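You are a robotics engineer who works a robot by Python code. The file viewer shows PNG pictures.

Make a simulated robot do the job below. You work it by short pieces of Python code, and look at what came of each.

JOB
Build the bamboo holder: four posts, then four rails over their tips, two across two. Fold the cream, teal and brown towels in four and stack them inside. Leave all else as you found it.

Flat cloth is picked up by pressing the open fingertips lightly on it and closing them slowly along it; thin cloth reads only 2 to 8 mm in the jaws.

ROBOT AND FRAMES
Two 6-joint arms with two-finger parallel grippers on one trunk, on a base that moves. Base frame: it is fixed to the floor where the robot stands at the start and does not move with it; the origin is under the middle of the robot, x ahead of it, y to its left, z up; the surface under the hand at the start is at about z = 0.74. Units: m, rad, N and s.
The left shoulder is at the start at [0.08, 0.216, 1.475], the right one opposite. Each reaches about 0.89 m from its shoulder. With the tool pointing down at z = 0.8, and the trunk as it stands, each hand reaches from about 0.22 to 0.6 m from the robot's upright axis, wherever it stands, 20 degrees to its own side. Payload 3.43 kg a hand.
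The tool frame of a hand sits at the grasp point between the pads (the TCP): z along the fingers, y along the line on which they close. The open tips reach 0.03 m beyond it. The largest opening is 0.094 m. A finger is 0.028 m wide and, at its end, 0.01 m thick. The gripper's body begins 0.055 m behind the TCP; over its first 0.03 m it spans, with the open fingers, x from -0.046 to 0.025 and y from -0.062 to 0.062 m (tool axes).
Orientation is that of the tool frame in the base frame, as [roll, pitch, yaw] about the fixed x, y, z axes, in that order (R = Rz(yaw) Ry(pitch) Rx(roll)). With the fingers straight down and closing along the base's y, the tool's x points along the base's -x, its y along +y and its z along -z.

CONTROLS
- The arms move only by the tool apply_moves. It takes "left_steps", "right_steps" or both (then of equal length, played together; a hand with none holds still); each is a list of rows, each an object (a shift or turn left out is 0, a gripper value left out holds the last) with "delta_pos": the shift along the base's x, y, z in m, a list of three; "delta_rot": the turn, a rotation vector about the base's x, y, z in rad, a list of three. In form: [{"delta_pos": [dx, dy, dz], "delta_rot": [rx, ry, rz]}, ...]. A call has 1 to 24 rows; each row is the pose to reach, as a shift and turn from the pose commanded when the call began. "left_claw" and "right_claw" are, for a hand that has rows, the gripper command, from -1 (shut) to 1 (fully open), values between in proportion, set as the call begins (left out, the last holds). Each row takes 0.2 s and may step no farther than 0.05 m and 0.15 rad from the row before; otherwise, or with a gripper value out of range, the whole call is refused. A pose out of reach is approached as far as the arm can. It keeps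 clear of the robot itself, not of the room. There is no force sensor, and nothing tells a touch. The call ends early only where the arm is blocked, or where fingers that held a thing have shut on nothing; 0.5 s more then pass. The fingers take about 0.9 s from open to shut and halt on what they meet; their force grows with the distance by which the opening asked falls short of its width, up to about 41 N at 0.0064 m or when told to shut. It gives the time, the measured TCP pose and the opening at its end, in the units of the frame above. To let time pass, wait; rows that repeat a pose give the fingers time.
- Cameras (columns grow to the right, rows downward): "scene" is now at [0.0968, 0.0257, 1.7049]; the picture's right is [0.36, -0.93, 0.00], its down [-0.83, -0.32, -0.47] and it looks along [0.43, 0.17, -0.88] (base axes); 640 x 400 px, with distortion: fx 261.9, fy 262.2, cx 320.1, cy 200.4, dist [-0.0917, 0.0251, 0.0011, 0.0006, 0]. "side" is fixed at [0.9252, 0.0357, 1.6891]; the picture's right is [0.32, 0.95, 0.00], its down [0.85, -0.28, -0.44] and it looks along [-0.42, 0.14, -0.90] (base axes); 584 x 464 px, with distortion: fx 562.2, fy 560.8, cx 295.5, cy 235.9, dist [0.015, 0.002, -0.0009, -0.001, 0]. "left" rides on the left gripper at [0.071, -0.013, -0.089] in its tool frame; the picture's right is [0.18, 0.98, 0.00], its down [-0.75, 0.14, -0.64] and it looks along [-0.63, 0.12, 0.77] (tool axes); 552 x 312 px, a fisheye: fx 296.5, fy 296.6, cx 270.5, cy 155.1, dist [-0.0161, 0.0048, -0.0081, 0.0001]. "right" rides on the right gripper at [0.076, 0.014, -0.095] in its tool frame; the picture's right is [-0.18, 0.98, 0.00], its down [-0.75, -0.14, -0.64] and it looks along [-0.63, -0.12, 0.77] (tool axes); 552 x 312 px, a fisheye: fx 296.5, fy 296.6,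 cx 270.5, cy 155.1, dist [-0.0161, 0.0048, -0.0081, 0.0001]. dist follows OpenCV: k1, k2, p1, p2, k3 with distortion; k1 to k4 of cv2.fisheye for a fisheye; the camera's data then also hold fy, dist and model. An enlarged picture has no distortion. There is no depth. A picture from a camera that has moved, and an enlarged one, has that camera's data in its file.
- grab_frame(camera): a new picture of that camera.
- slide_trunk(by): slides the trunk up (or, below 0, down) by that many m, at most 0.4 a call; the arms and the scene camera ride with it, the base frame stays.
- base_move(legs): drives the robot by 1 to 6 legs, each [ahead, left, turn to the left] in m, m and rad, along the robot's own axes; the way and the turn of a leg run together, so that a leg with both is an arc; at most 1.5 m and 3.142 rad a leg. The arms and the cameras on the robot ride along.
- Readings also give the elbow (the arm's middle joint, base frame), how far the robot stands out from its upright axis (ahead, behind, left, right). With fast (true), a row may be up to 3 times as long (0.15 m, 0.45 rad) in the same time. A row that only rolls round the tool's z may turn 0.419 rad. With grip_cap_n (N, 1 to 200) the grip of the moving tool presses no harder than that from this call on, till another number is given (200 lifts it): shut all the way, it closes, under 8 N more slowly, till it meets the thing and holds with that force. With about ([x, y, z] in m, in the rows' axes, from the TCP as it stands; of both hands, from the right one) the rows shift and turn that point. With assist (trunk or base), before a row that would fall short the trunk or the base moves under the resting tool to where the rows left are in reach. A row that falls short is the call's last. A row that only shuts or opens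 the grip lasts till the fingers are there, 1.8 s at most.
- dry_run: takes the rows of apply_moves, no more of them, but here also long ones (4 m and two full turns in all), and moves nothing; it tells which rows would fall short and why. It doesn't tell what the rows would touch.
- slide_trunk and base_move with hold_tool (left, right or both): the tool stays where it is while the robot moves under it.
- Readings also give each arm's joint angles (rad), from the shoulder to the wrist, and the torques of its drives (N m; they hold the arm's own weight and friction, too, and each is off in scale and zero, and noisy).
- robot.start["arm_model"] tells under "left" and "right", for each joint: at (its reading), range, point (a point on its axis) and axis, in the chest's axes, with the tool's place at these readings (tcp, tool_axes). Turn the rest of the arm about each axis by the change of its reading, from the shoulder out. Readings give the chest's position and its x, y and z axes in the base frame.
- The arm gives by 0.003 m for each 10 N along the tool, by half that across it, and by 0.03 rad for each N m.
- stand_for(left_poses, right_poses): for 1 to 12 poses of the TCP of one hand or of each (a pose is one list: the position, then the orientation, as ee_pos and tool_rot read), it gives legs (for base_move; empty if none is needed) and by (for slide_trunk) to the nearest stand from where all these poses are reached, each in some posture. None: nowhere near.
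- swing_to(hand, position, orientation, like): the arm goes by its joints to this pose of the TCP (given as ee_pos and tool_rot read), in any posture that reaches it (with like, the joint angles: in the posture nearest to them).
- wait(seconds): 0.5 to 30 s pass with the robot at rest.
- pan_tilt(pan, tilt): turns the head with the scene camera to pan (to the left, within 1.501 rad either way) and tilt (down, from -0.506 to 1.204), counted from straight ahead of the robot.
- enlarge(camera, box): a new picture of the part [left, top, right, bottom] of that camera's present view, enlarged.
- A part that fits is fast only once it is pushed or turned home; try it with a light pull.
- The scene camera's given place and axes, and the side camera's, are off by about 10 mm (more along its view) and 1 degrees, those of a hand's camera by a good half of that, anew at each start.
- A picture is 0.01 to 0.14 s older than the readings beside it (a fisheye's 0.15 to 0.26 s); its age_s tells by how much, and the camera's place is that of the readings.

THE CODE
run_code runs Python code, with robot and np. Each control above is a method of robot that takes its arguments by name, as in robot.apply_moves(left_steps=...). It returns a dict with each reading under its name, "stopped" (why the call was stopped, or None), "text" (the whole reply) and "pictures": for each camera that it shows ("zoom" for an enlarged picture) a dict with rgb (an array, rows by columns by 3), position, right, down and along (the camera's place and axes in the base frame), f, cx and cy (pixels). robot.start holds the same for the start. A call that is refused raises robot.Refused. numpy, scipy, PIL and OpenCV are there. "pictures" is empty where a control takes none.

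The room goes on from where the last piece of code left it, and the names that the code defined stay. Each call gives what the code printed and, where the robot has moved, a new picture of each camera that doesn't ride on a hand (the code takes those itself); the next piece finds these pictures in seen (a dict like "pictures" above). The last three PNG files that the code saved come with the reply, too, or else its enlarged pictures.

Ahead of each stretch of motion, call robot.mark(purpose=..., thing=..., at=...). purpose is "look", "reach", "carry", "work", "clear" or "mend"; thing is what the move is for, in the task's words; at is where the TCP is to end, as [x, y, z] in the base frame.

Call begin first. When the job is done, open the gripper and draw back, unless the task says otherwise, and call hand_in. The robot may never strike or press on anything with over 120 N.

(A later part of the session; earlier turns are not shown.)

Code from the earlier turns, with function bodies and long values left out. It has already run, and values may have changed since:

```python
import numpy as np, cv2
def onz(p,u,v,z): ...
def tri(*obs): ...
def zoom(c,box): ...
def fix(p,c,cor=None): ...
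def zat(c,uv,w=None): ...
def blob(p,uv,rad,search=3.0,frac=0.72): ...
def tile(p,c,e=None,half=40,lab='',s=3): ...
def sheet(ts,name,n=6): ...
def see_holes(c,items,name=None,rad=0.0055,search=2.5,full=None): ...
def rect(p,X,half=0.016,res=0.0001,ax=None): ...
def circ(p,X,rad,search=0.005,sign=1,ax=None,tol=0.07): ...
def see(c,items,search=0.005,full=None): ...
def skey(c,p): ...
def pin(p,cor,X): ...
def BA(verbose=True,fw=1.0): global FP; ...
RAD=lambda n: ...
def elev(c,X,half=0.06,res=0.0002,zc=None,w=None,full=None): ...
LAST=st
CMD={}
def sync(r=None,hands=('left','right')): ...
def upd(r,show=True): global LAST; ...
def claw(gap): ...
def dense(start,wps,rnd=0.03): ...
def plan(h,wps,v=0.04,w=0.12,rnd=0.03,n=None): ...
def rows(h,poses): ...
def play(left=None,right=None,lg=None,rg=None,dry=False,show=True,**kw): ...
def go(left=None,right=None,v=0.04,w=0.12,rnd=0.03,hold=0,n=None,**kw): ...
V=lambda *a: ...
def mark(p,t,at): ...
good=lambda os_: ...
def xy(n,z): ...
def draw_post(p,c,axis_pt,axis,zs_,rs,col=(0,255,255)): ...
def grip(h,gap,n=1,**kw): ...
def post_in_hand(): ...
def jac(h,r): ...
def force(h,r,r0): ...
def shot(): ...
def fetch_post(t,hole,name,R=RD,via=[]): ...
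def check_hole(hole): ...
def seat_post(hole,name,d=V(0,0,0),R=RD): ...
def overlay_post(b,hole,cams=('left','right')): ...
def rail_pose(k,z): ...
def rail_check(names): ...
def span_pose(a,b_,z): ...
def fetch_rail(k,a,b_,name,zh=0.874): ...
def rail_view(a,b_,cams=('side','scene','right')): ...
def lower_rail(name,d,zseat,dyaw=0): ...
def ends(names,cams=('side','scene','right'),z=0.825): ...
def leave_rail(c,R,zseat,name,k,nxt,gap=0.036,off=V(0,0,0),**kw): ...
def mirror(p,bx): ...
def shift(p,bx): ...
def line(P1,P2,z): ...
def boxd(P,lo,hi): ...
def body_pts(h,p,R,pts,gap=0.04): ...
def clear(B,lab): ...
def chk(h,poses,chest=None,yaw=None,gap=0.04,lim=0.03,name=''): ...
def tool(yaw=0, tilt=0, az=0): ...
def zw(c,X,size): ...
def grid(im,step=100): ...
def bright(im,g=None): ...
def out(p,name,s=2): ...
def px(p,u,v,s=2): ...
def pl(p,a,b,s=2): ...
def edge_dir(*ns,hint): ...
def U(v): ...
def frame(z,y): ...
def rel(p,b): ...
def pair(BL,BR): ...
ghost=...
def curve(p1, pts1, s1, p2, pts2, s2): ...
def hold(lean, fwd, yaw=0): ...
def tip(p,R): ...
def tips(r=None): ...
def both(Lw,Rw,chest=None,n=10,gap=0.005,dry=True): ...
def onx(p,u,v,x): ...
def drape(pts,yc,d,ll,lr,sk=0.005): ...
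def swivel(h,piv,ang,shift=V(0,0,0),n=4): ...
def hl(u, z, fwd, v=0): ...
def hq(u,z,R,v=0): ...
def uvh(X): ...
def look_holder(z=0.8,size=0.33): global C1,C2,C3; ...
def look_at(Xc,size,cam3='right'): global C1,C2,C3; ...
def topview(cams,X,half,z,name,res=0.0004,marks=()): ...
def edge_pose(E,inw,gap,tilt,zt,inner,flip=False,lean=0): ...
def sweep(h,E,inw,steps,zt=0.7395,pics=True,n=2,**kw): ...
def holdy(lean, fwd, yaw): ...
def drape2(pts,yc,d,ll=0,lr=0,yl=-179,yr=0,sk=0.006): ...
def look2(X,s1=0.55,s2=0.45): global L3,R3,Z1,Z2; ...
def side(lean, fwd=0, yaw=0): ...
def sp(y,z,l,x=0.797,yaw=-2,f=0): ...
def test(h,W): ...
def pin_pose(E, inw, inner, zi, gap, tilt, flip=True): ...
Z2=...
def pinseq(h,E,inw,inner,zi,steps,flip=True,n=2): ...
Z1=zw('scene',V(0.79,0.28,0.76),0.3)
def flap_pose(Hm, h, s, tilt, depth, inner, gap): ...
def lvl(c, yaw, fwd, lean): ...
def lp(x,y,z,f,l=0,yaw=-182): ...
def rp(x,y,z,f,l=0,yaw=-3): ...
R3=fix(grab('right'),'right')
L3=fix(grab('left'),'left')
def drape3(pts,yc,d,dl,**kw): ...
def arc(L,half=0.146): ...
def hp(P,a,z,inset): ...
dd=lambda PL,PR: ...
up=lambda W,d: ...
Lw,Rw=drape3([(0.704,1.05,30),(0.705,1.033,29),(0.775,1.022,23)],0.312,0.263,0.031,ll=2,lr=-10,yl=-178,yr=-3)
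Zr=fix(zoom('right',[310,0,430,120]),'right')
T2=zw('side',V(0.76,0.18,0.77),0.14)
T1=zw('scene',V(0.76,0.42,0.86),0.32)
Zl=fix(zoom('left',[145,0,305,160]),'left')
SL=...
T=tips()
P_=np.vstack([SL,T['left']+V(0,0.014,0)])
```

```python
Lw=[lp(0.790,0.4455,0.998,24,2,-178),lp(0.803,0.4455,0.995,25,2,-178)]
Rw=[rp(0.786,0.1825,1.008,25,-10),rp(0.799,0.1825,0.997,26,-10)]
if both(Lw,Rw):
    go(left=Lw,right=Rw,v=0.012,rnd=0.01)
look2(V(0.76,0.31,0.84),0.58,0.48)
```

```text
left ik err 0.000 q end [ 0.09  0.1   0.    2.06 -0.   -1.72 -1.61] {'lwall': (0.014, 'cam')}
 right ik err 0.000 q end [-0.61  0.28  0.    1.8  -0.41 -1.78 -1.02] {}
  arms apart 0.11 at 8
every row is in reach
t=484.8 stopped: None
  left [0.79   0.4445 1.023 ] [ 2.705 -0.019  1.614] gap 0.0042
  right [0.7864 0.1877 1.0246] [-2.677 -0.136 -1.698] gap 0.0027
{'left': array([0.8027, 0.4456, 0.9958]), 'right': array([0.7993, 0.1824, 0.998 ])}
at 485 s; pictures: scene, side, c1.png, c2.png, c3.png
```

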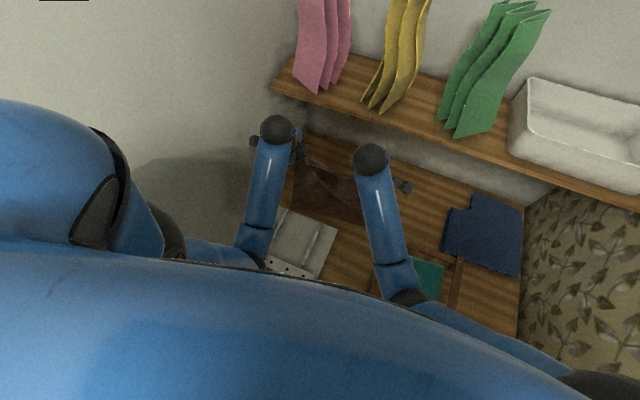

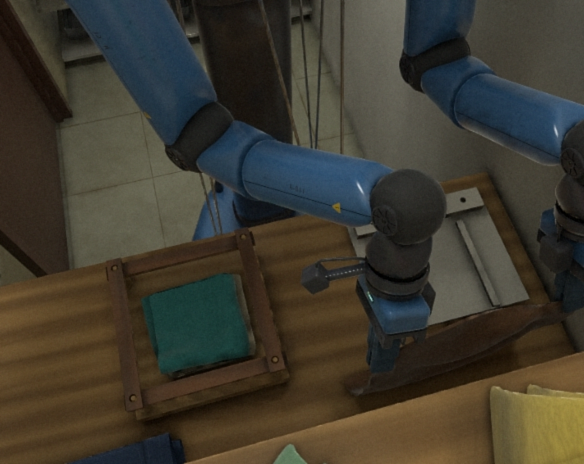

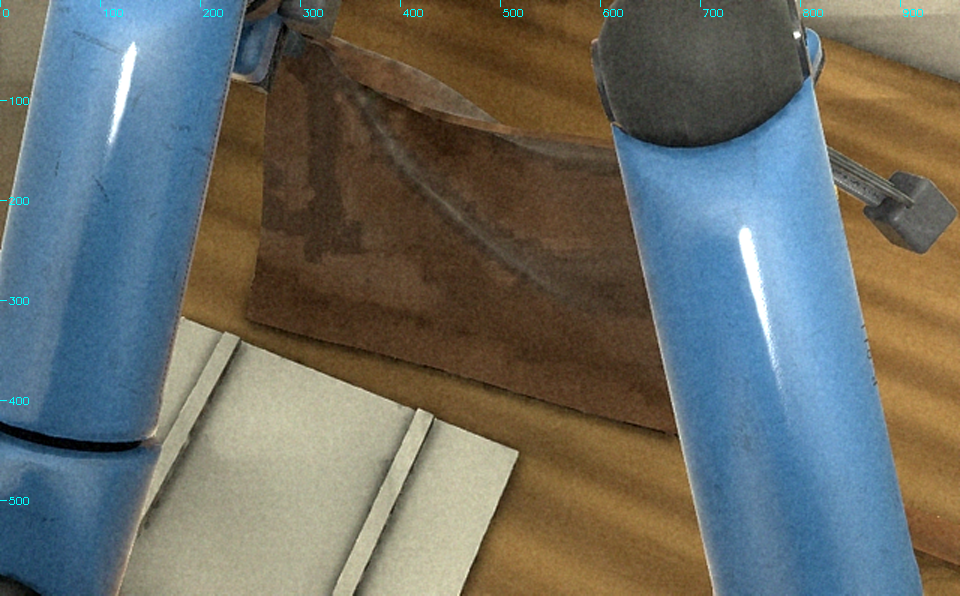

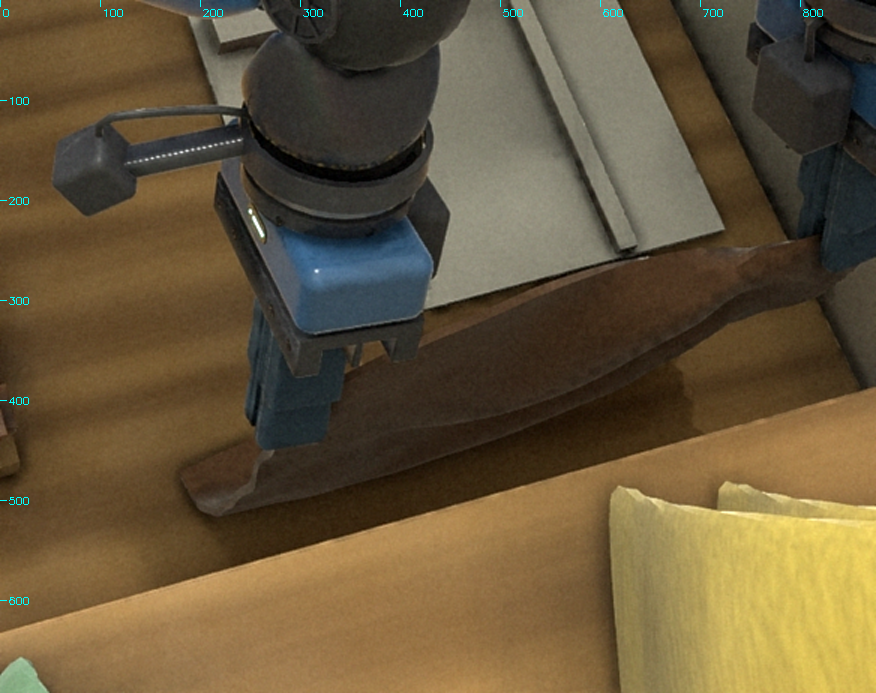

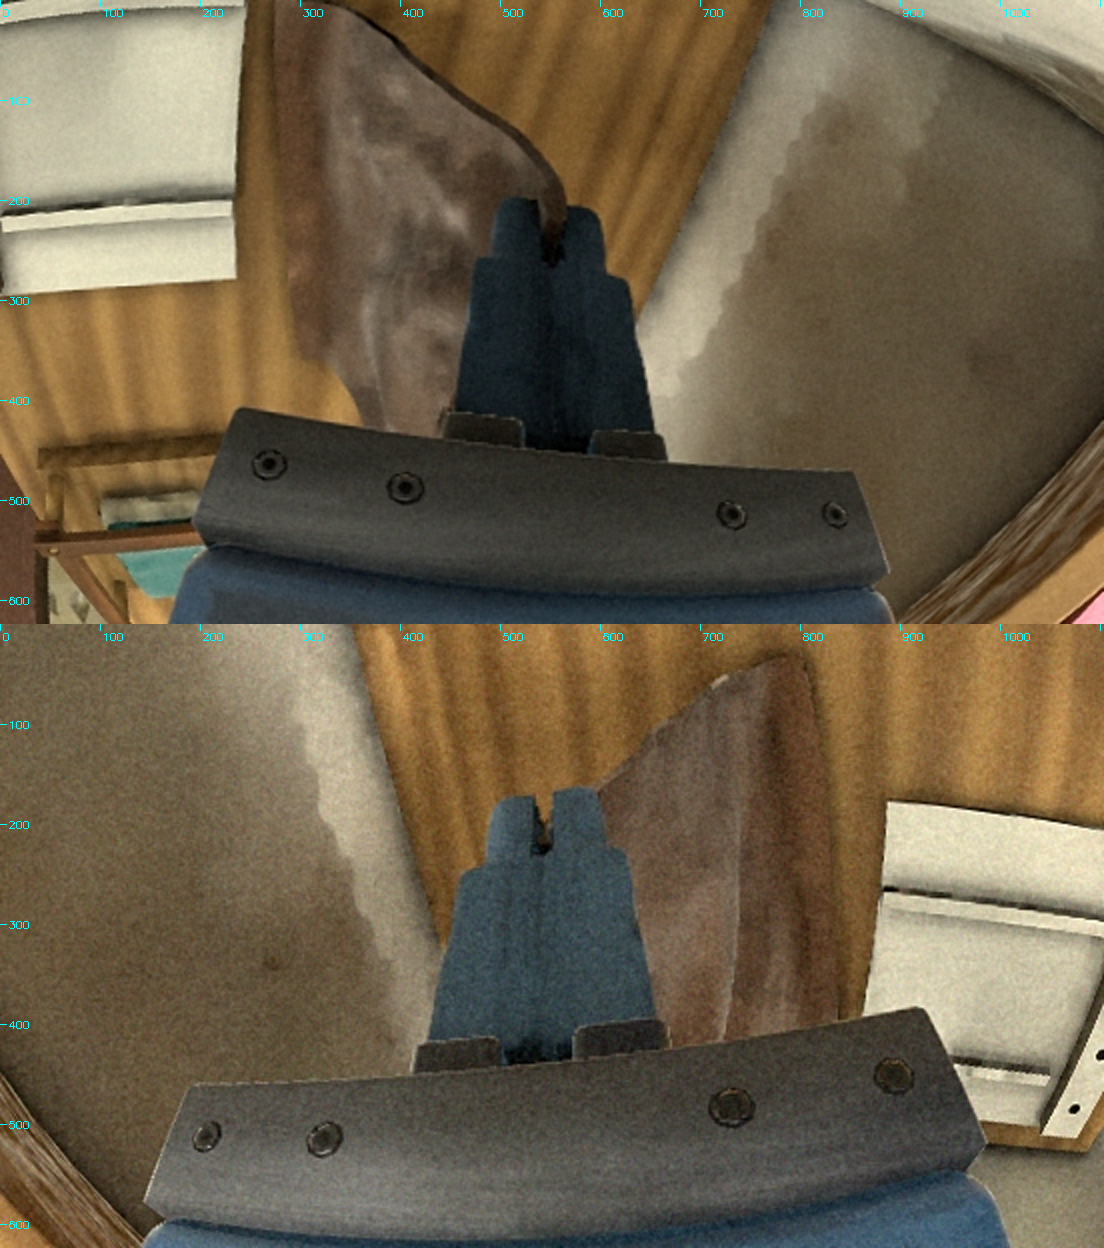

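```python
print('A',tri(px(Z2,179,472,1.5),px(R3,803,32)),onz(*px(Z2,179,472,1.5),0.745),onz(*px(R3,803,32),0.745))
A=(onz(*px(Z2,179,472,1.5),0.745)+onz(*px(R3,803,32),0.745))/2;B=onz(*px(Z1,247,318,1.5),0.745);print(A,B,np.linalg.norm(A-B),onz(*px(Z1,675,433,1.5),0.745))
u=U(V(B[1]-A[1],-(B[0]-A[0]),0));v_=U(B-A);print(u)
aL=arc(0.268);aR=arc(0.271)
Lw=[lp(*hp(B,a,z,-0.0175),f,l,-176) for (a,z),f,l in zip(aL,(26,27,28,35,40),(3,4,4,2,0))]
Rw=[rp(*hp(A,a,z,0.012),f,l,-1) for (a,z),f,l in zip(aR,(27,28,28,30,32),(-12,-12,-12,-12,-12))]
print(dd(plan('left',Lw,n=20),plan('right',Rw,n=20)))
ok=both(Lw,Rw,n=20)
print([np.round(p+0.03*R[:,2],3) for p,R in Lw+Rw])
```

```text
A (array([0.7602, 0.1713, 0.7391]), [0.0001, 0.0001]) [0.7612 0.1704 0.745 ] [0.7597 0.1708 0.745 ]
[0.7604 0.1706 0.745 ] [0.7421 0.4665 0.745 ] 0.29646404876779386 [0.76   0.1717 0.745 ]
[0.9981 0.0619 0.    ]
[0.263, 0.264, 0.265, 0.266, 0.267, 0.267, 0.267, 0.267, 0.267, 0.267, 0.267, 0.267, 0.267, 0.267, 0.267, 0.267, 0.267, 0.267, 0.267, 0.267]
 left ik err 0.000 q end [ 0.16 -0.16  0.    1.54  0.15 -0.69 -1.73] {'lwall': (0.003, 'cam')}
 right ik err 0.000 q end [-0.67  0.2   0.    1.17 -0.57 -1.12 -0.64] {}
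  arms apart 0.098 at 10
every row is in reach
[array([0.823, 0.454, 0.928]), array([0.901, 0.459, 0.851]), array([0.873, 0.457, 0.834]), array([0.816, 0.454, 0.801]), array([0.776, 0.451, 0.779]), array([0.84 , 0.188, 0.931]), array([0.917, 0.192, 0.854]), array([0.889, 0.191, 0.836]), array([0.831, 0.187, 0.803]), array([0.79 , 0.184, 0.78 ])]
at 485 s; pictures: scene, side
```

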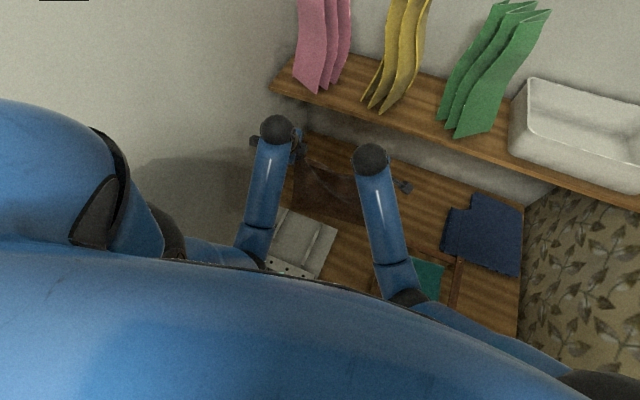

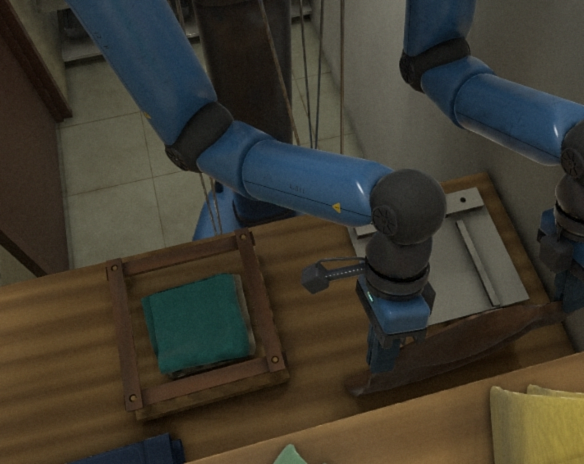

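```python
Lw=[lp(*hp(B,a,z,-0.019),f,l,-176) for (a,z),f,l in zip(aL,(26,27,28,35,40),(7,9,9,6,3))]
Rw=[rp(*hp(A,a,z,0.0135),f,l,-1) for (a,z),f,l in zip(aR,(27,28,28,30,32),(-11,-11,-11,-12,-12))]
print(dd(plan('left',Lw,n=10),plan('right',Rw,n=10)))
if both(Lw,Rw,n=20):
    mark('work','brown towel',Lw[-1][0])
    go(left=Lw,right=Rw,v=0.022,rnd=0.012)
look2(V(0.81,0.31,0.76))
```

```text
[0.263, 0.264, 0.264, 0.264, 0.264, 0.264, 0.264, 0.264, 0.264, 0.264]
 left ik err 0.000 q end [ 0.11 -0.17  0.    1.54  0.02 -0.68 -1.59] {'lwall': (0.015, 'cam')}
 right ik err 0.000 q end [-0.68  0.2   0.    1.17 -0.57 -1.12 -0.64] {}
  arms apart 0.078 at 10
every row is in reach
t=489.2 stopped: None
  left [0.7567 0.4478 0.8024] [2.444 0.002 1.656] gap 0.0042
  right [0.7746 0.1923 0.805 ] [-2.567 -0.166 -1.7  ] gap 0.0027
{'left': array([0.7759, 0.4494, 0.7794]), 'right': array([0.7902, 0.1861, 0.7802])}
at 489 s; pictures: scene, side, c1.png, c2.png, c3.png
```

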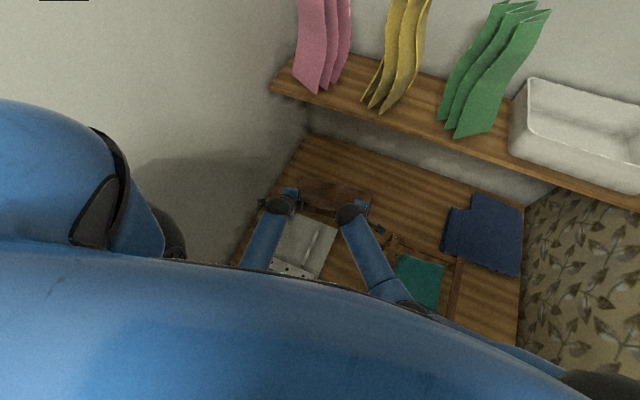

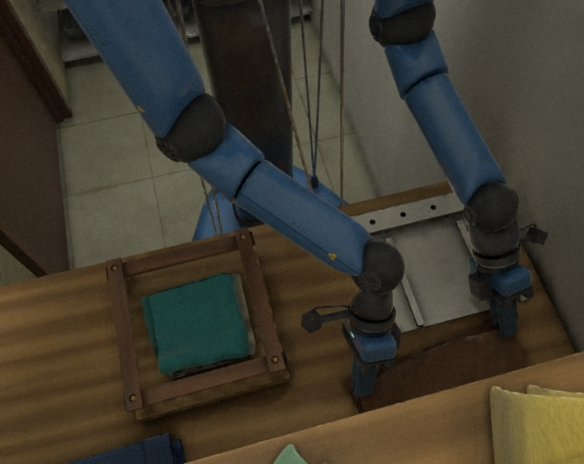

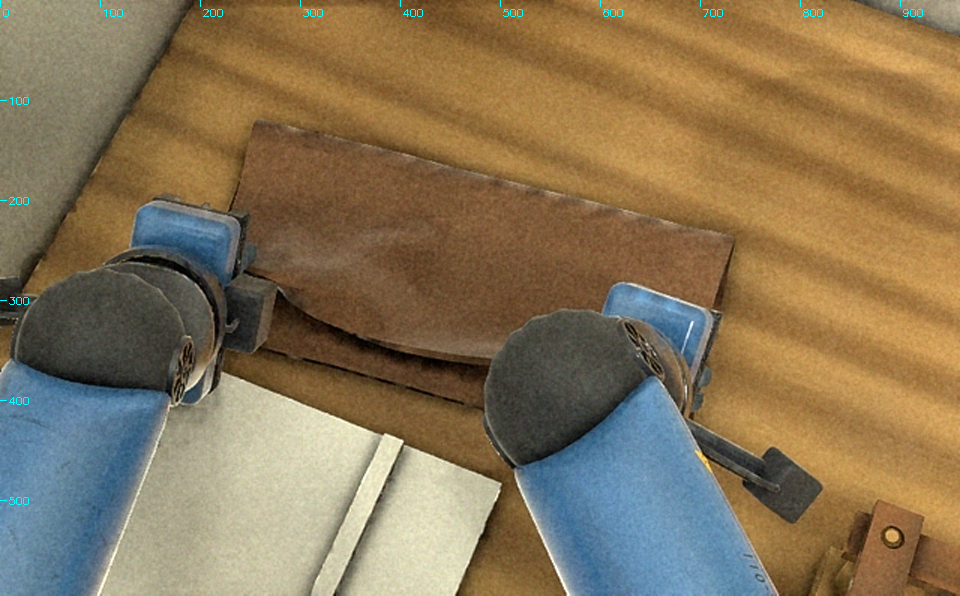

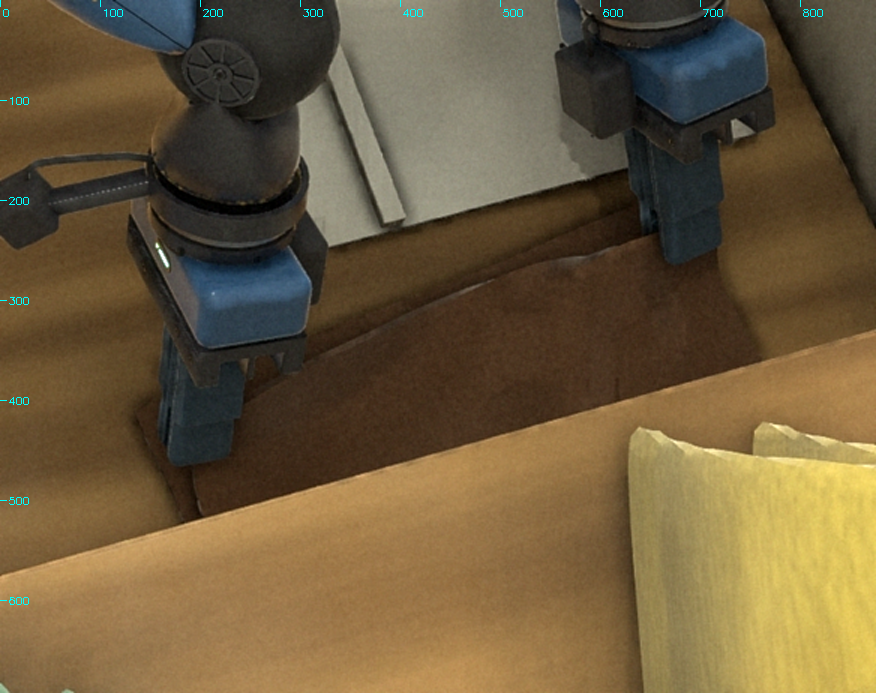

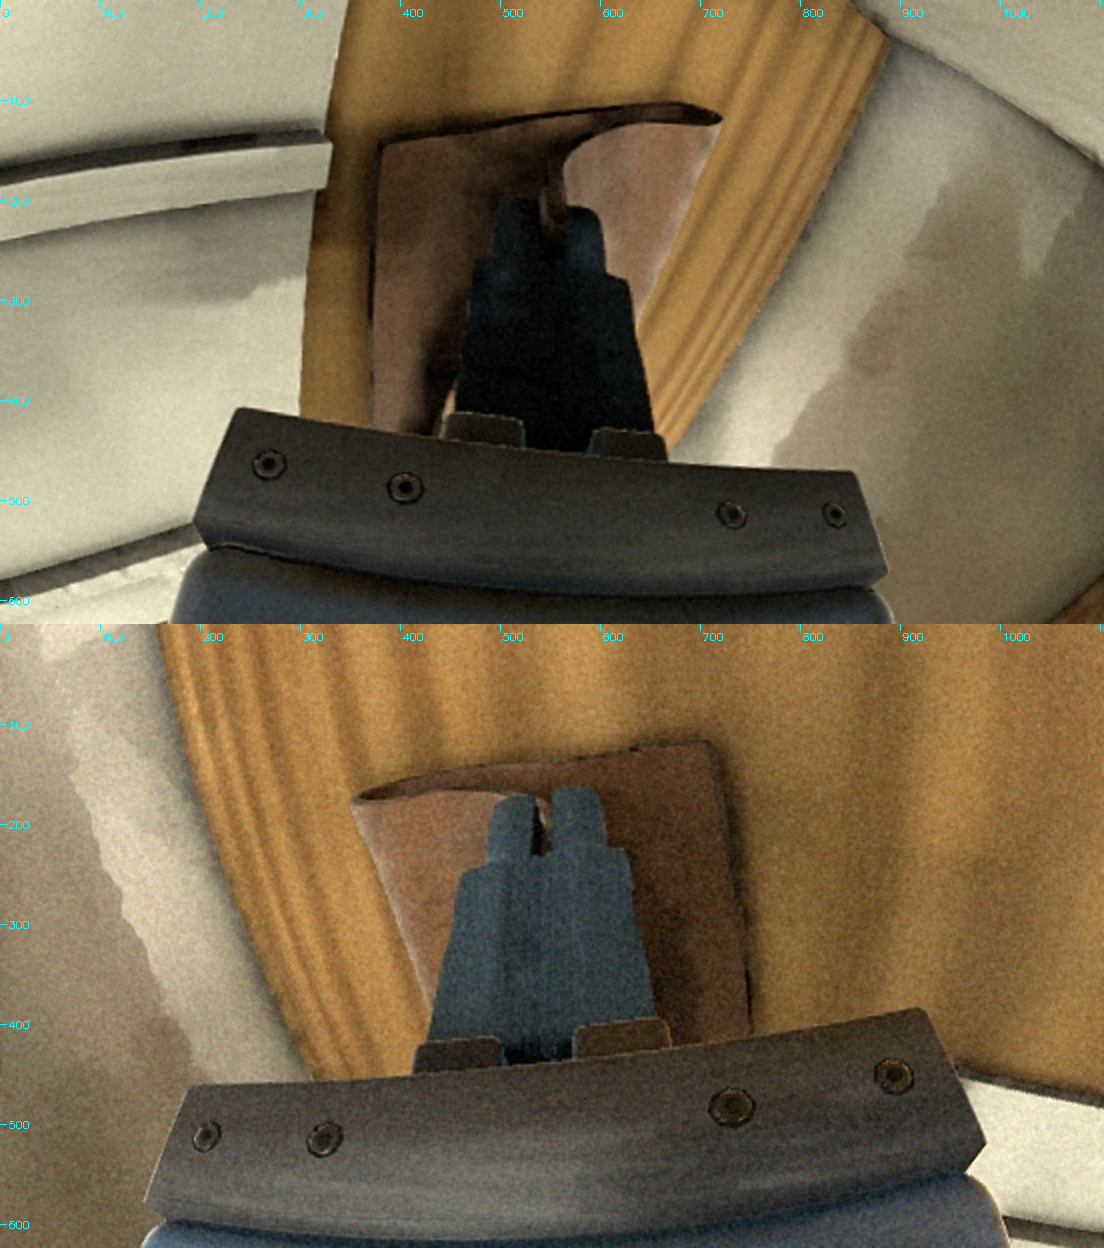

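```python
FL=tri(px(Z1,254,121,1.5),px(L3,722,119));FR=tri(px(Z1,733,237,1.5),px(R3,353,176));print(FL,FR)
A2=tri(px(Z2,136,413,1.5),px(R3,711,117));print(A2,onz(*px(R3,711,117),0.745))
B2=onz(*px(L3,381,147),0.745);print(B2)
for uv in ((480,165),(510,170),(535,176)): print('top right edge',onz(*px(R3,*uv),0.76),onz(*px(R3,*uv),0.77))
print(onz(*px(R3,560,137),0.745),onz(*px(L3,520,122),0.745))
Zr=fix(zoom('right',[160,30,380,150]),'right');out(Zr,'c3.png',2)
Zl=fix(zoom('left',[170,30,390,150]),'left');out(Zl,'c2.png',2)
```

```text
(array([0.8806, 0.4777, 0.7581]), [0.0005, 0.0005]) (array([0.905 , 0.1808, 0.7543]), [0.0008, 0.0008])
(array([0.7619, 0.1715, 0.7397]), [0.001, 0.001]) [0.7599 0.1694 0.745 ]
[0.7409 0.4666 0.745 ]
top right edge [0.8289 0.1772 0.76  ] [0.8192 0.1742 0.77  ]
top right edge [0.8175 0.1792 0.76  ] [0.8087 0.176  0.77  ]
top right edge [0.8088 0.1811 0.76  ] [0.8007 0.1778 0.77  ]
[0.8084 0.1737 0.745 ] [0.7869 0.4709 0.745 ]
at 489 s; pictures: c3.png, c2.png
```

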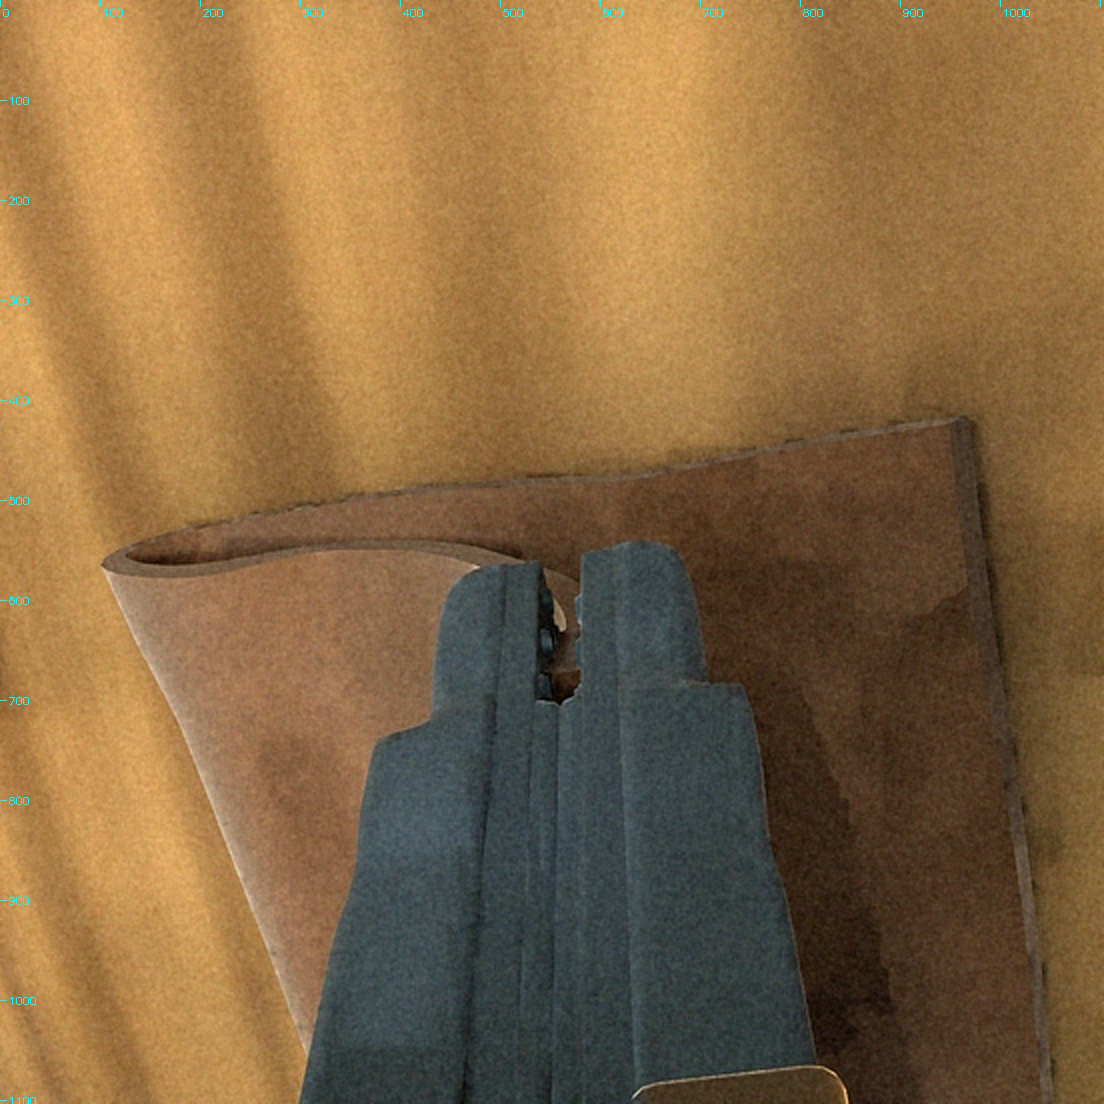

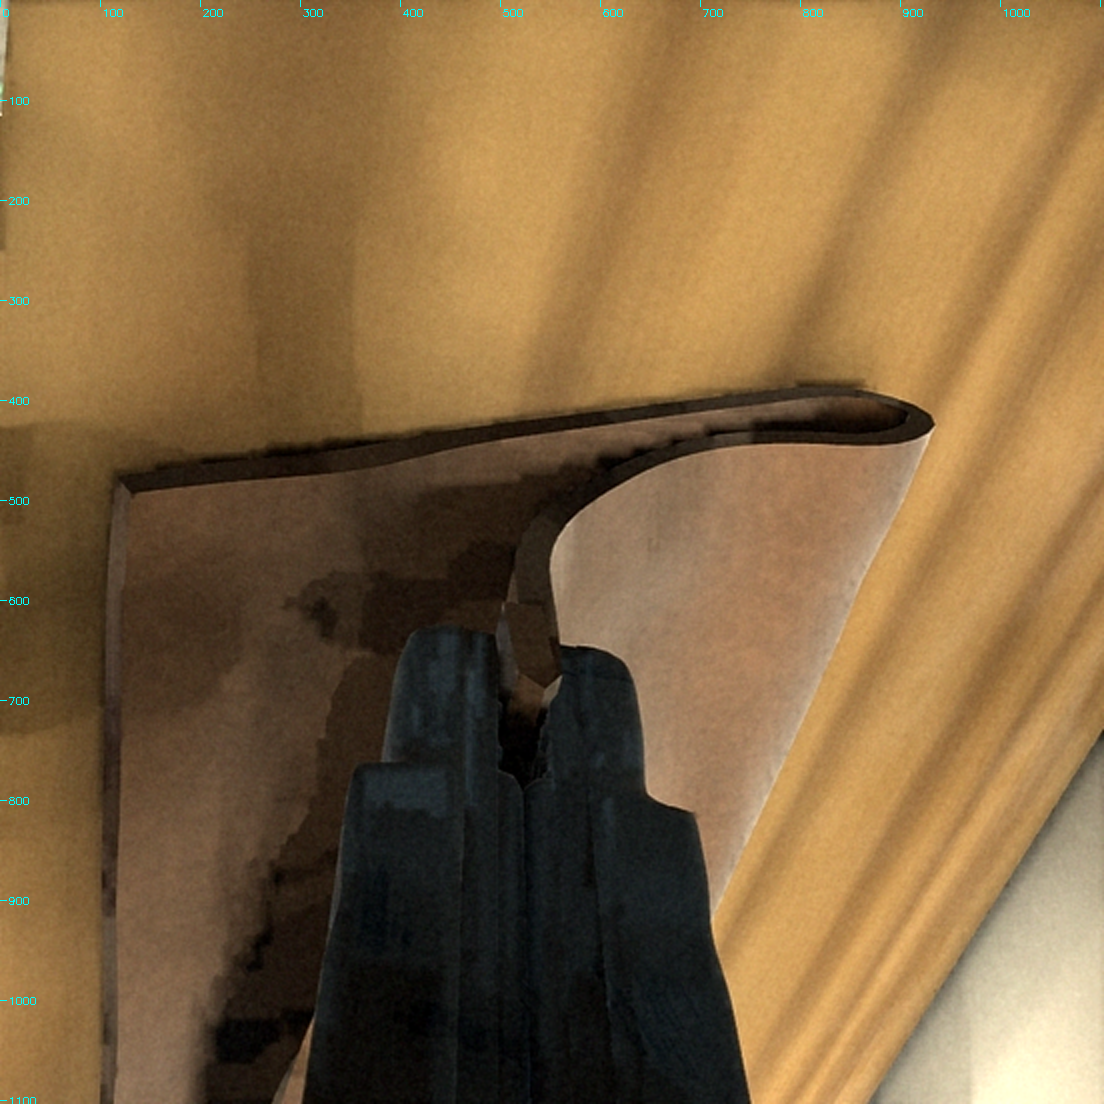

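```python
Lw=[lp(0.768,0.4465,0.767,40,1,-176)];Rw=[rp(0.777,0.1815,0.767,33,-12,-1)]
L2_=[(Lw[0][0]-0.04*Lw[0][1][:,2]+V(-0.004,0,0.002),Lw[0][1])]
R2_=[(Rw[0][0]-0.04*Rw[0][1][:,2]+V(0,0,0.006),Rw[0][1])]
if both(Lw+L2_,Rw+R2_,n=6,gap=0.024):
    go(left=Lw,right=Rw,n=2,show=False)
    mark('clear','brown towel',L2_[0][0])
    play(left=[CMD['left']]*2,right=[CMD['right']]*2,lg=0.024,rg=0.024,show=False)
    go(left=L2_,right=R2_,n=3)
look2(V(0.81,0.31,0.76))
```

```text
left ik err 0.000 q end [ 0.14 -0.29  0.    1.71  0.1  -0.73 -1.68] {'lwall': (0.015, 'cam')}
 right ik err 0.000 q end [-0.75  0.1   0.    1.38 -0.57 -1.24 -0.63] {}
  arms apart 0.104 at 5
every row is in reach
t=492.0 stopped: None
  left [0.719  0.4447 0.823 ] [2.44  0.03  1.637] gap 0.0242
  right [0.7393 0.1963 0.8314] [-2.548 -0.162 -1.705] gap 0.0237
{'left': array([0.7384, 0.4453, 0.8001]), 'right': array([0.7554, 0.1901, 0.8069])}
at 492 s; pictures: scene, side, c1.png, c2.png, c3.png
```

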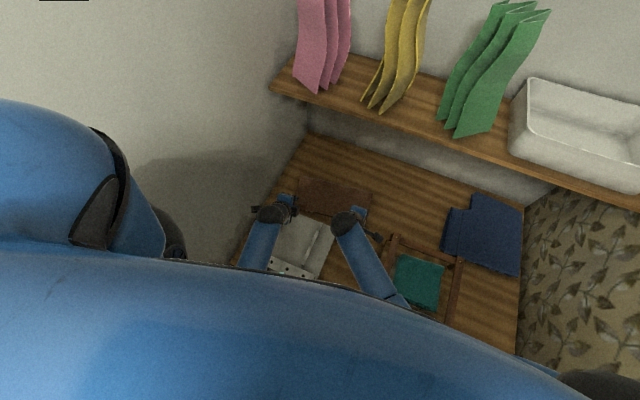

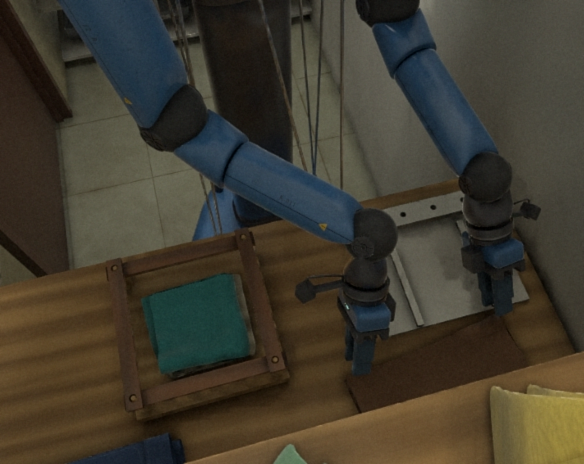

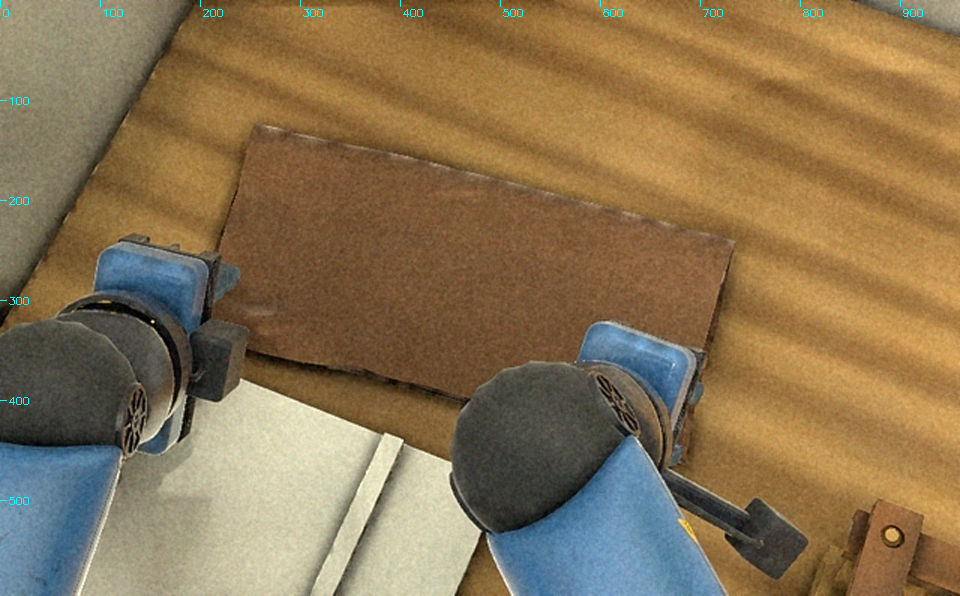

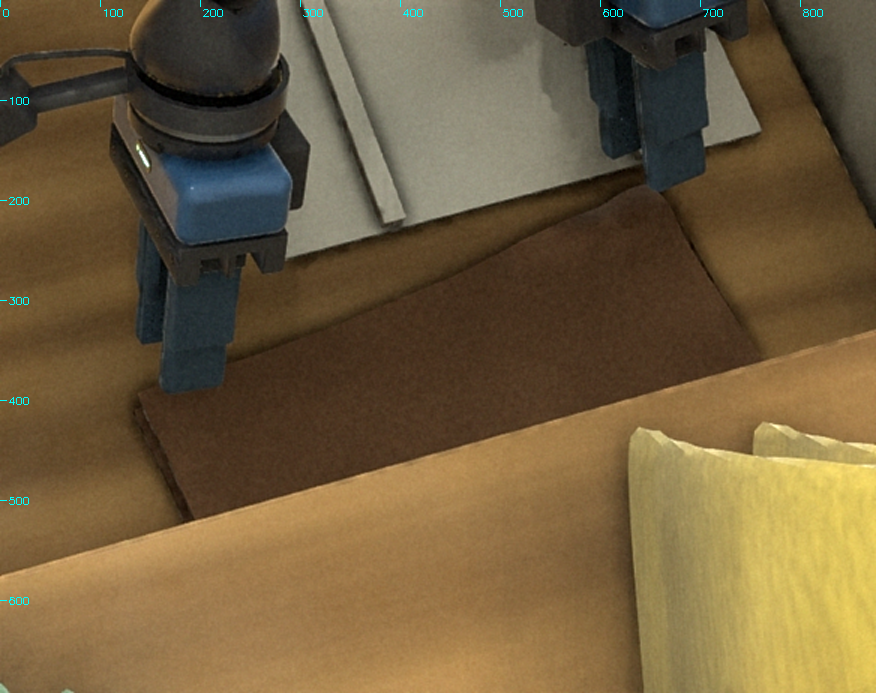

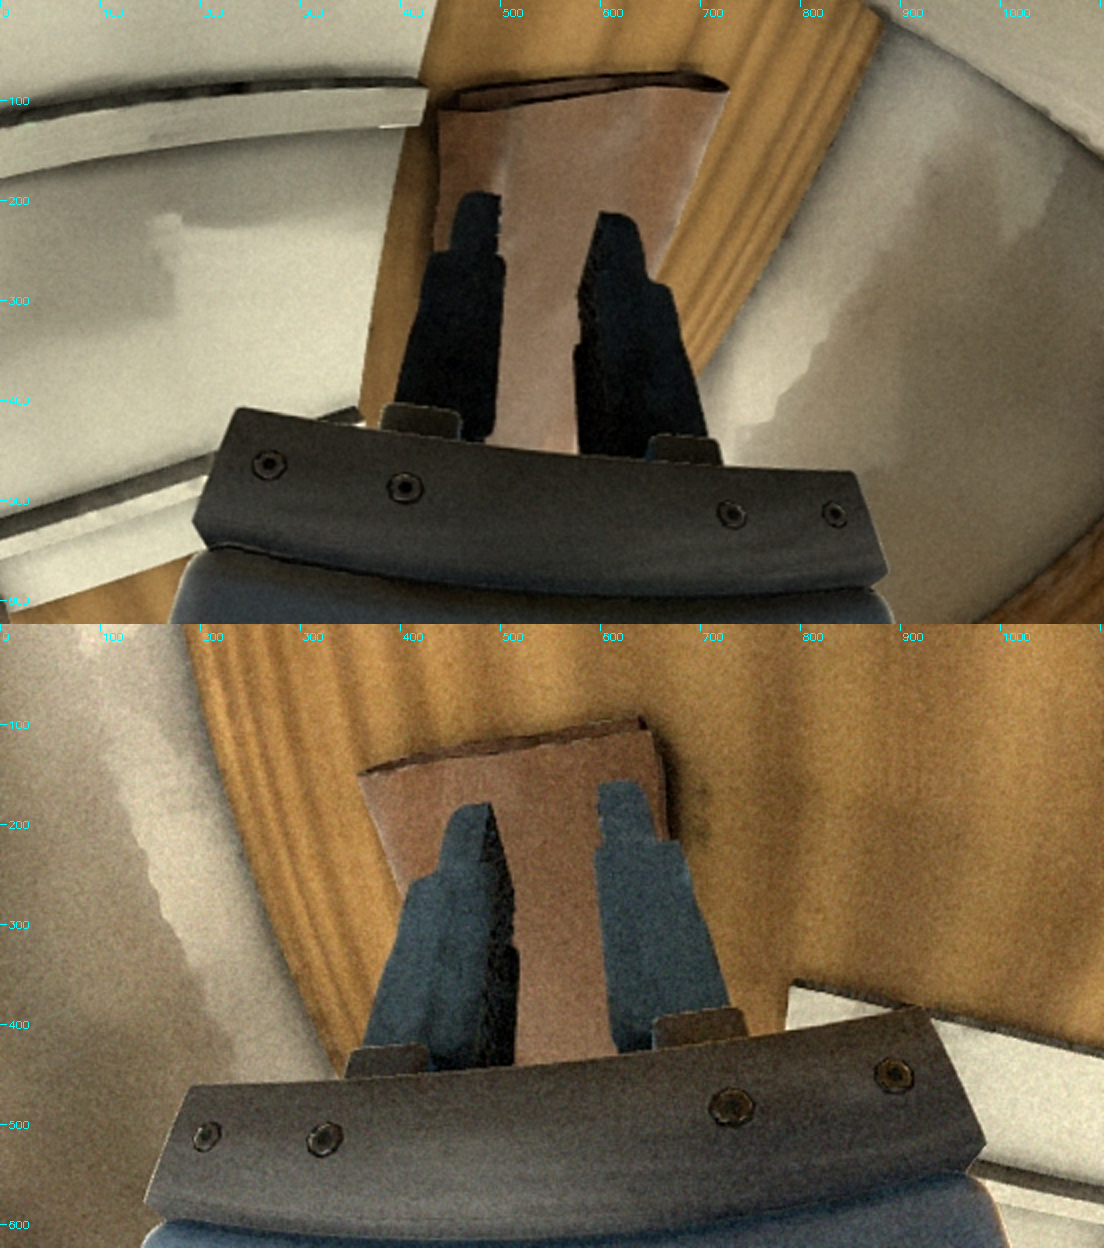

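```python
FL=tri(px(Z1,256,124,1.5),px(L3,729,89));FR=tri(px(Z1,734,241,1.5),px(R3,359,149));print(FL,FR)
print('A',onz(*px(R3,643,92),0.745),'Atop',tri(px(Z2,140,394,1.5),px(R3,652,106)))
print('B',onz(*px(L3,458,94),0.745),'Btop',onz(*px(L3,440,112),0.751))
for uv in ((550,81),(600,77),(650,72)): print('left bottom',onz(*px(L3,*uv),0.743))
for uv in ((550,100),(600,93),(650,87)): print('left top',onz(*px(L3,*uv),0.751))
print('right mid',onz(*px(R3,490,116),0.743),onz(*px(R3,490,131),0.751))
EL=V(0.811,0.4725,0);iL=U(V(0.075,-1,0))
G=pin_pose(EL,iL,0.043,0.7455,0.050,7)
F2=[G,sp(0.32,0.845,16,0.822,4),sp(0.192,0.778,30,0.831,4),sp(0.15,0.79,27,0.834,4),sp(0.148,0.812,20,0.834,4),sp(0.22,0.86,3,0.822,4)]
for cz in (1.37,1.35,1.33):
    for w in F2: chk('left',[w],V(0.265,0.1937,cz),gap=0.03,name=str(cz))
```

```text
(array([0.8792, 0.4761, 0.7579]), [0.0003, 0.0003]) (array([0.9014, 0.1799, 0.7559]), [0.0005, 0.0005])
A [0.7583 0.1703 0.745 ] Atop (array([0.755 , 0.1756, 0.7468]), [0.0009, 0.0009])
B [0.7406 0.4672 0.745 ] Btop [0.7308 0.4641 0.751 ]
left bottom [0.7806 0.4702 0.743 ]
left bottom [0.8062 0.4722 0.743 ]
left bottom [0.8361 0.4755 0.743 ]
left top [0.7749 0.4662 0.751 ]
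left top [0.7994 0.4688 0.751 ]
left top [0.8283 0.4718 0.751 ]
right mid [0.8273 0.1746 0.743 ] [0.8215 0.1789 0.751 ]
1.37 left ik err 0.000 q end [ 0.17  0.34  0.    1.14  0.12 -1.49 -0.09] {'lwall': (0.022, 'body'), 'table': (0.019, 'finger')}
1.37 left ik err 0.000 q end [-0.3   0.43  0.    1.3  -0.27 -1.83  0.32] {'shelf': (0.029, 'fore')}
1.37 left ik err 0.019 q end [-0.59  0.89  0.    0.22 -0.4  -1.39  0.78] {'holder': (0.028, 'cam')}
1.37 left ik err 0.024 q end [-0.63  0.92  0.    0.22 -0.35 -1.38  0.8 ] {}
1.37 left ik err 0.003 q end [-0.6   0.96  0.    0.22 -0.27 -1.39  0.75] {}
1.37 left ik err 0.000 q end [-0.39  0.48  0.    1.3  -0.05 -1.8   0.46] {'shelf': (0.011, 'fore')}
1.35 left ik err 0.000 q end [ 0.17  0.33  0.    1.22  0.12 -1.56 -0.09] {'lwall': (0.022, 'body'), 'table': (0.019, 'finger')}
1.35 left ik err 0.000 q end [-0.3   0.43  0.    1.36 -0.27 -1.89  0.31] {'shelf': (0.029, 'fore')}
1.35 left ik err 0.011 q end [-0.59  0.91  0.    0.22 -0.4  -1.44  0.77] {'holder': (0.028, 'cam')}
1.35 left ik err 0.017 q end [-0.63  0.95  0.    0.22 -0.35 -1.43  0.79] {}
1.35 left ik err 0.000 q end [-0.6   0.86  0.    0.47 -0.27 -1.56  0.71] {}
1.35 left ik err 0.000 q end [-0.39  0.48  0.    1.35 -0.05 -1.86  0.46] {'shelf': (0.011, 'fore')}
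1.33 left ik err 0.000 q end [ 0.17  0.33  0.    1.29  0.12 -1.62 -0.08] {'lwall': (0.022, 'body'), 'table': (0.019, 'finger')}
1.33 left ik err 0.000 q end [-0.3   0.44  0.    1.41 -0.28 -1.94  0.29] {'shelf': (0.029, 'fore')}
1.33 left ik err 0.004 q end [-0.59  0.94  0.    0.22 -0.4  -1.49  0.76] {'holder': (0.028, 'cam')}
1.33 left ik err 0.010 q end [-0.63  0.97  0.    0.22 -0.35 -1.48  0.78] {}
1.33 left ik err 0.000 q end [-0.6   0.81  0.    0.63 -0.27 -1.67  0.68] {}
1.33 left ik err 0.000 q end [-0.39  0.49  0.    1.4  -0.05 -1.92  0.45] {'shelf': (0.011, 'fore')}
at 492 s; pictures: none, as the robot has not moved
```

```python
F2=[G,pin_pose(EL,iL,0.043,0.7455,0.012,10),sp(0.32,0.848,14,0.822,4,4),sp(0.192,0.778,26,0.831,4,7),sp(0.15,0.79,23,0.834,4,7),sp(0.148,0.812,18,0.834,4,7),sp(0.23,0.845,3,0.822,4,5)]
for cz in (1.37,1.35):
    for w in F2: chk('left',[w],V(0.265,0.1937,cz),gap=0.03,name=str(cz))
```

```text
1.37 left ik err 0.000 q end [ 0.17  0.34  0.    1.14  0.12 -1.49 -0.09] {'lwall': (0.022, 'body'), 'table': (0.019, 'finger')}
1.37 left ik err 0.000 q end [ 0.15  0.34  0.    1.14  0.17 -1.49 -0.08] {'table': (0.02, 'finger')}
1.37 left ik err 0.000 q end [-0.3   0.38  0.    1.4  -0.26 -1.8   0.33] {}
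1.37 left ik err 0.000 q end [-0.6   0.83  0.    0.31 -0.43 -1.37  0.84] {'holder': (0.021, 'cam')}
1.37 left ik err 0.004 q end [-0.64  0.91  0.    0.22 -0.39 -1.32  0.87] {'holder': (0.027, 'cam')}
1.37 left ik err 0.000 q end [-0.62  0.72  0.    0.69 -0.32 -1.53  0.75] {}
1.37 left ik err 0.000 q end [-0.39  0.4   0.    1.37 -0.09 -1.72  0.46] {}
1.35 left ik err 0.000 q end [ 0.17  0.33  0.    1.22  0.12 -1.56 -0.09] {'lwall': (0.022, 'body'), 'table': (0.019, 'finger')}
1.35 left ik err 0.000 q end [ 0.15  0.33  0.    1.22  0.17 -1.56 -0.07] {'table': (0.02, 'finger')}
1.35 left ik err 0.000 q end [-0.3   0.38  0.    1.45 -0.26 -1.85  0.31] {}
1.35 left ik err 0.000 q end [-0.6   0.73  0.    0.59 -0.42 -1.53  0.77] {'holder': (0.021, 'cam')}
1.35 left ik err 0.000 q end [-0.64  0.83  0.    0.44 -0.38 -1.47  0.82] {'holder': (0.027, 'cam')}
1.35 left ik err 0.000 q end [-0.62  0.69  0.    0.8  -0.32 -1.61  0.72] {}
1.35 left ik err 0.000 q end [-0.39  0.41  0.    1.42 -0.09 -1.78  0.45] {}
at 492 s; pictures: none, as the robot has not moved
```

```python
dzT=0.07
Lw=[(G[0]+V(0,0,0.025+dzT),G[1])]
RP=(V(0.667,-0.215,0.955+dzT),tool(70,25,0))
Rw=[(V(0.715,0.12,0.94),rp(0.7,0.12,0.9,30,-6,-8)[1]),RP]
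if both(Lw,Rw,n=14,gap=0.05):
    mark('reach','brown towel',G[0])
    go(left=Lw,right=Rw,w=0.135,lg=0.050,rg=0.045,show=False)
    r=robot.slide_trunk(by=-dzT);upd(r);sync()
    print(LAST['chest position'])
    z=fix(zoom('left',[170,20,390,240]),'left');out(ghost(z,'left',G[0],G[1],0.05),'c2.png',1.5)
    out(zw('scene',V(0.81,0.33,0.76),0.5),'c1.png',1.5)
```

```text
left ik err 0.000 q end [ 0.17  0.32  0.    1.31  0.12 -1.64 -0.08] {'lwall': (0.02, 'cam')}
 right ik err 0.000 q end [ 0.68 -0.03  0.    2.22  0.28 -1.83 -1.78] {}
  arms apart 0.114 at 0
every row is in reach
t=497.4 stopped: None
  left [0.8121 0.4578 0.7987] [-3.019  0.    -3.074] gap 0.0502
  right [ 0.668  -0.2155  0.9561] [-2.723  0.147 -1.888] gap 0.0447
[0.2653, 0.1937, 1.3503]
at 497 s; pictures: scene, side, c2.png, c1.png
```

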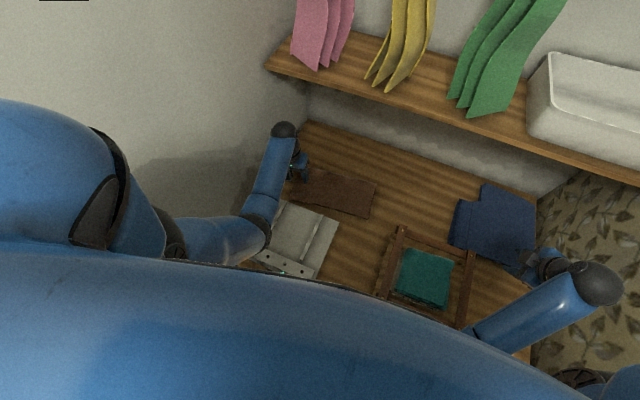

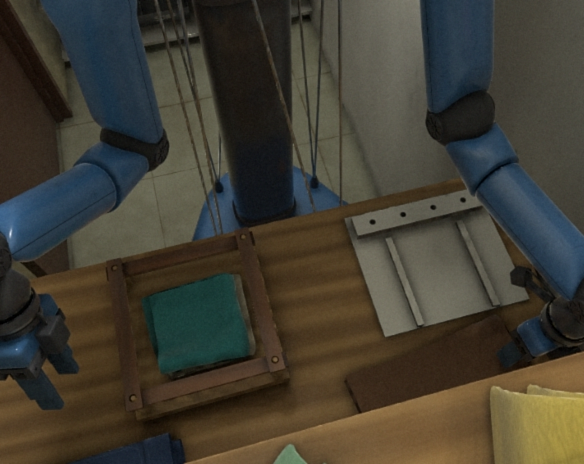

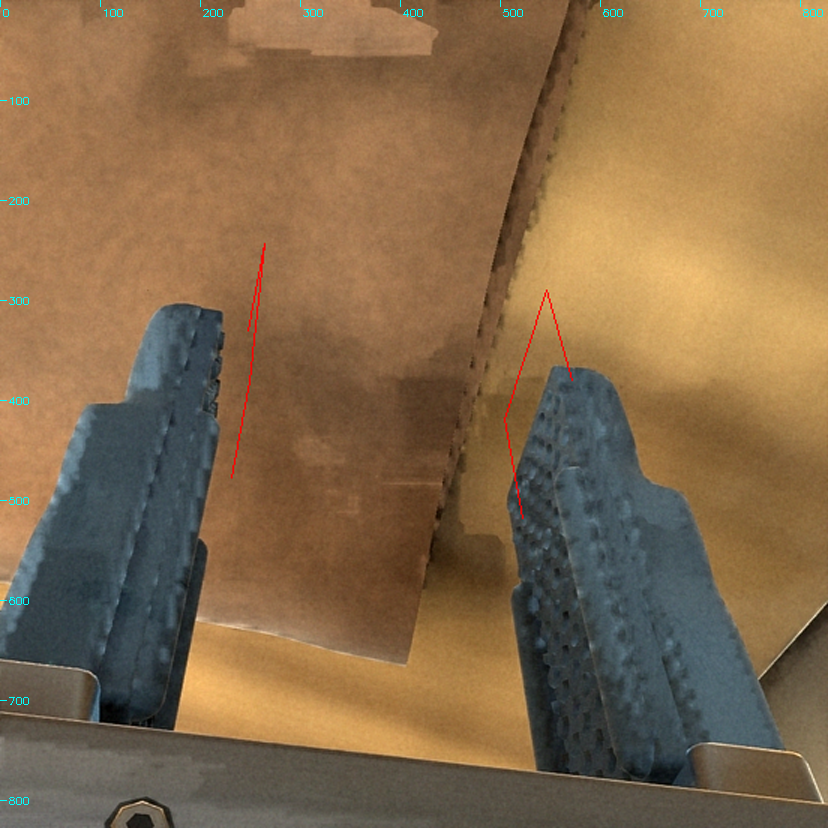

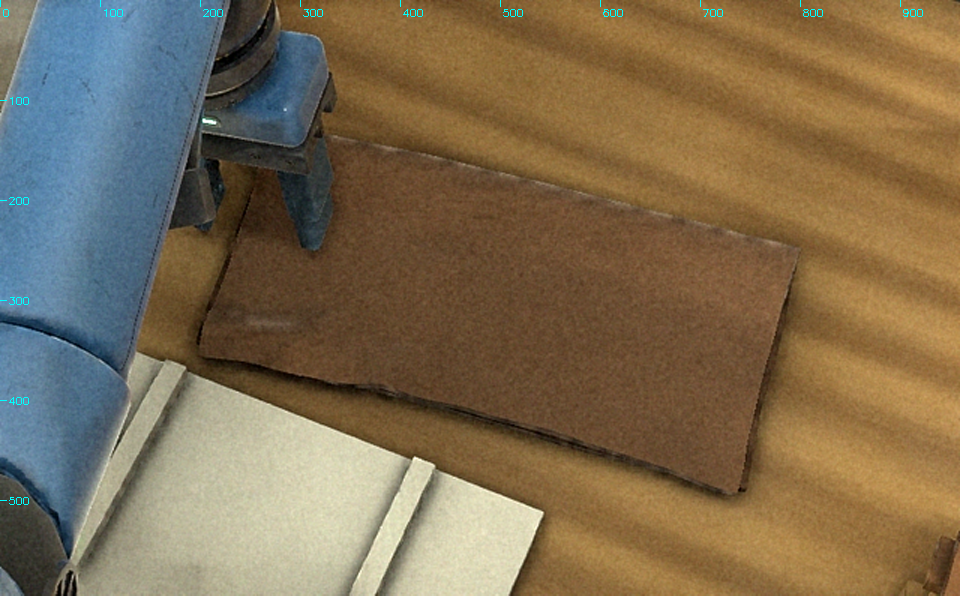

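```python
G=pin_pose(EL,iL,0.044,0.7455,0.050,7)
go(left=[G],n=2,show=False);print(np.array(LAST['left_ee_pos'])-G[0])
pinseq('left',EL,iL,0.044,0.7455,[(0.039,8.5),(0.033,-8)],n=3)
```

```text
[-0.0001 -0.0001  0.0018]
0.039 0.0391 [-0.0001  0.0003  0.0015]
0.033 0.033 [-0.0001  0.0009  0.0017]
at 501 s; pictures: scene, side, c3.png
```

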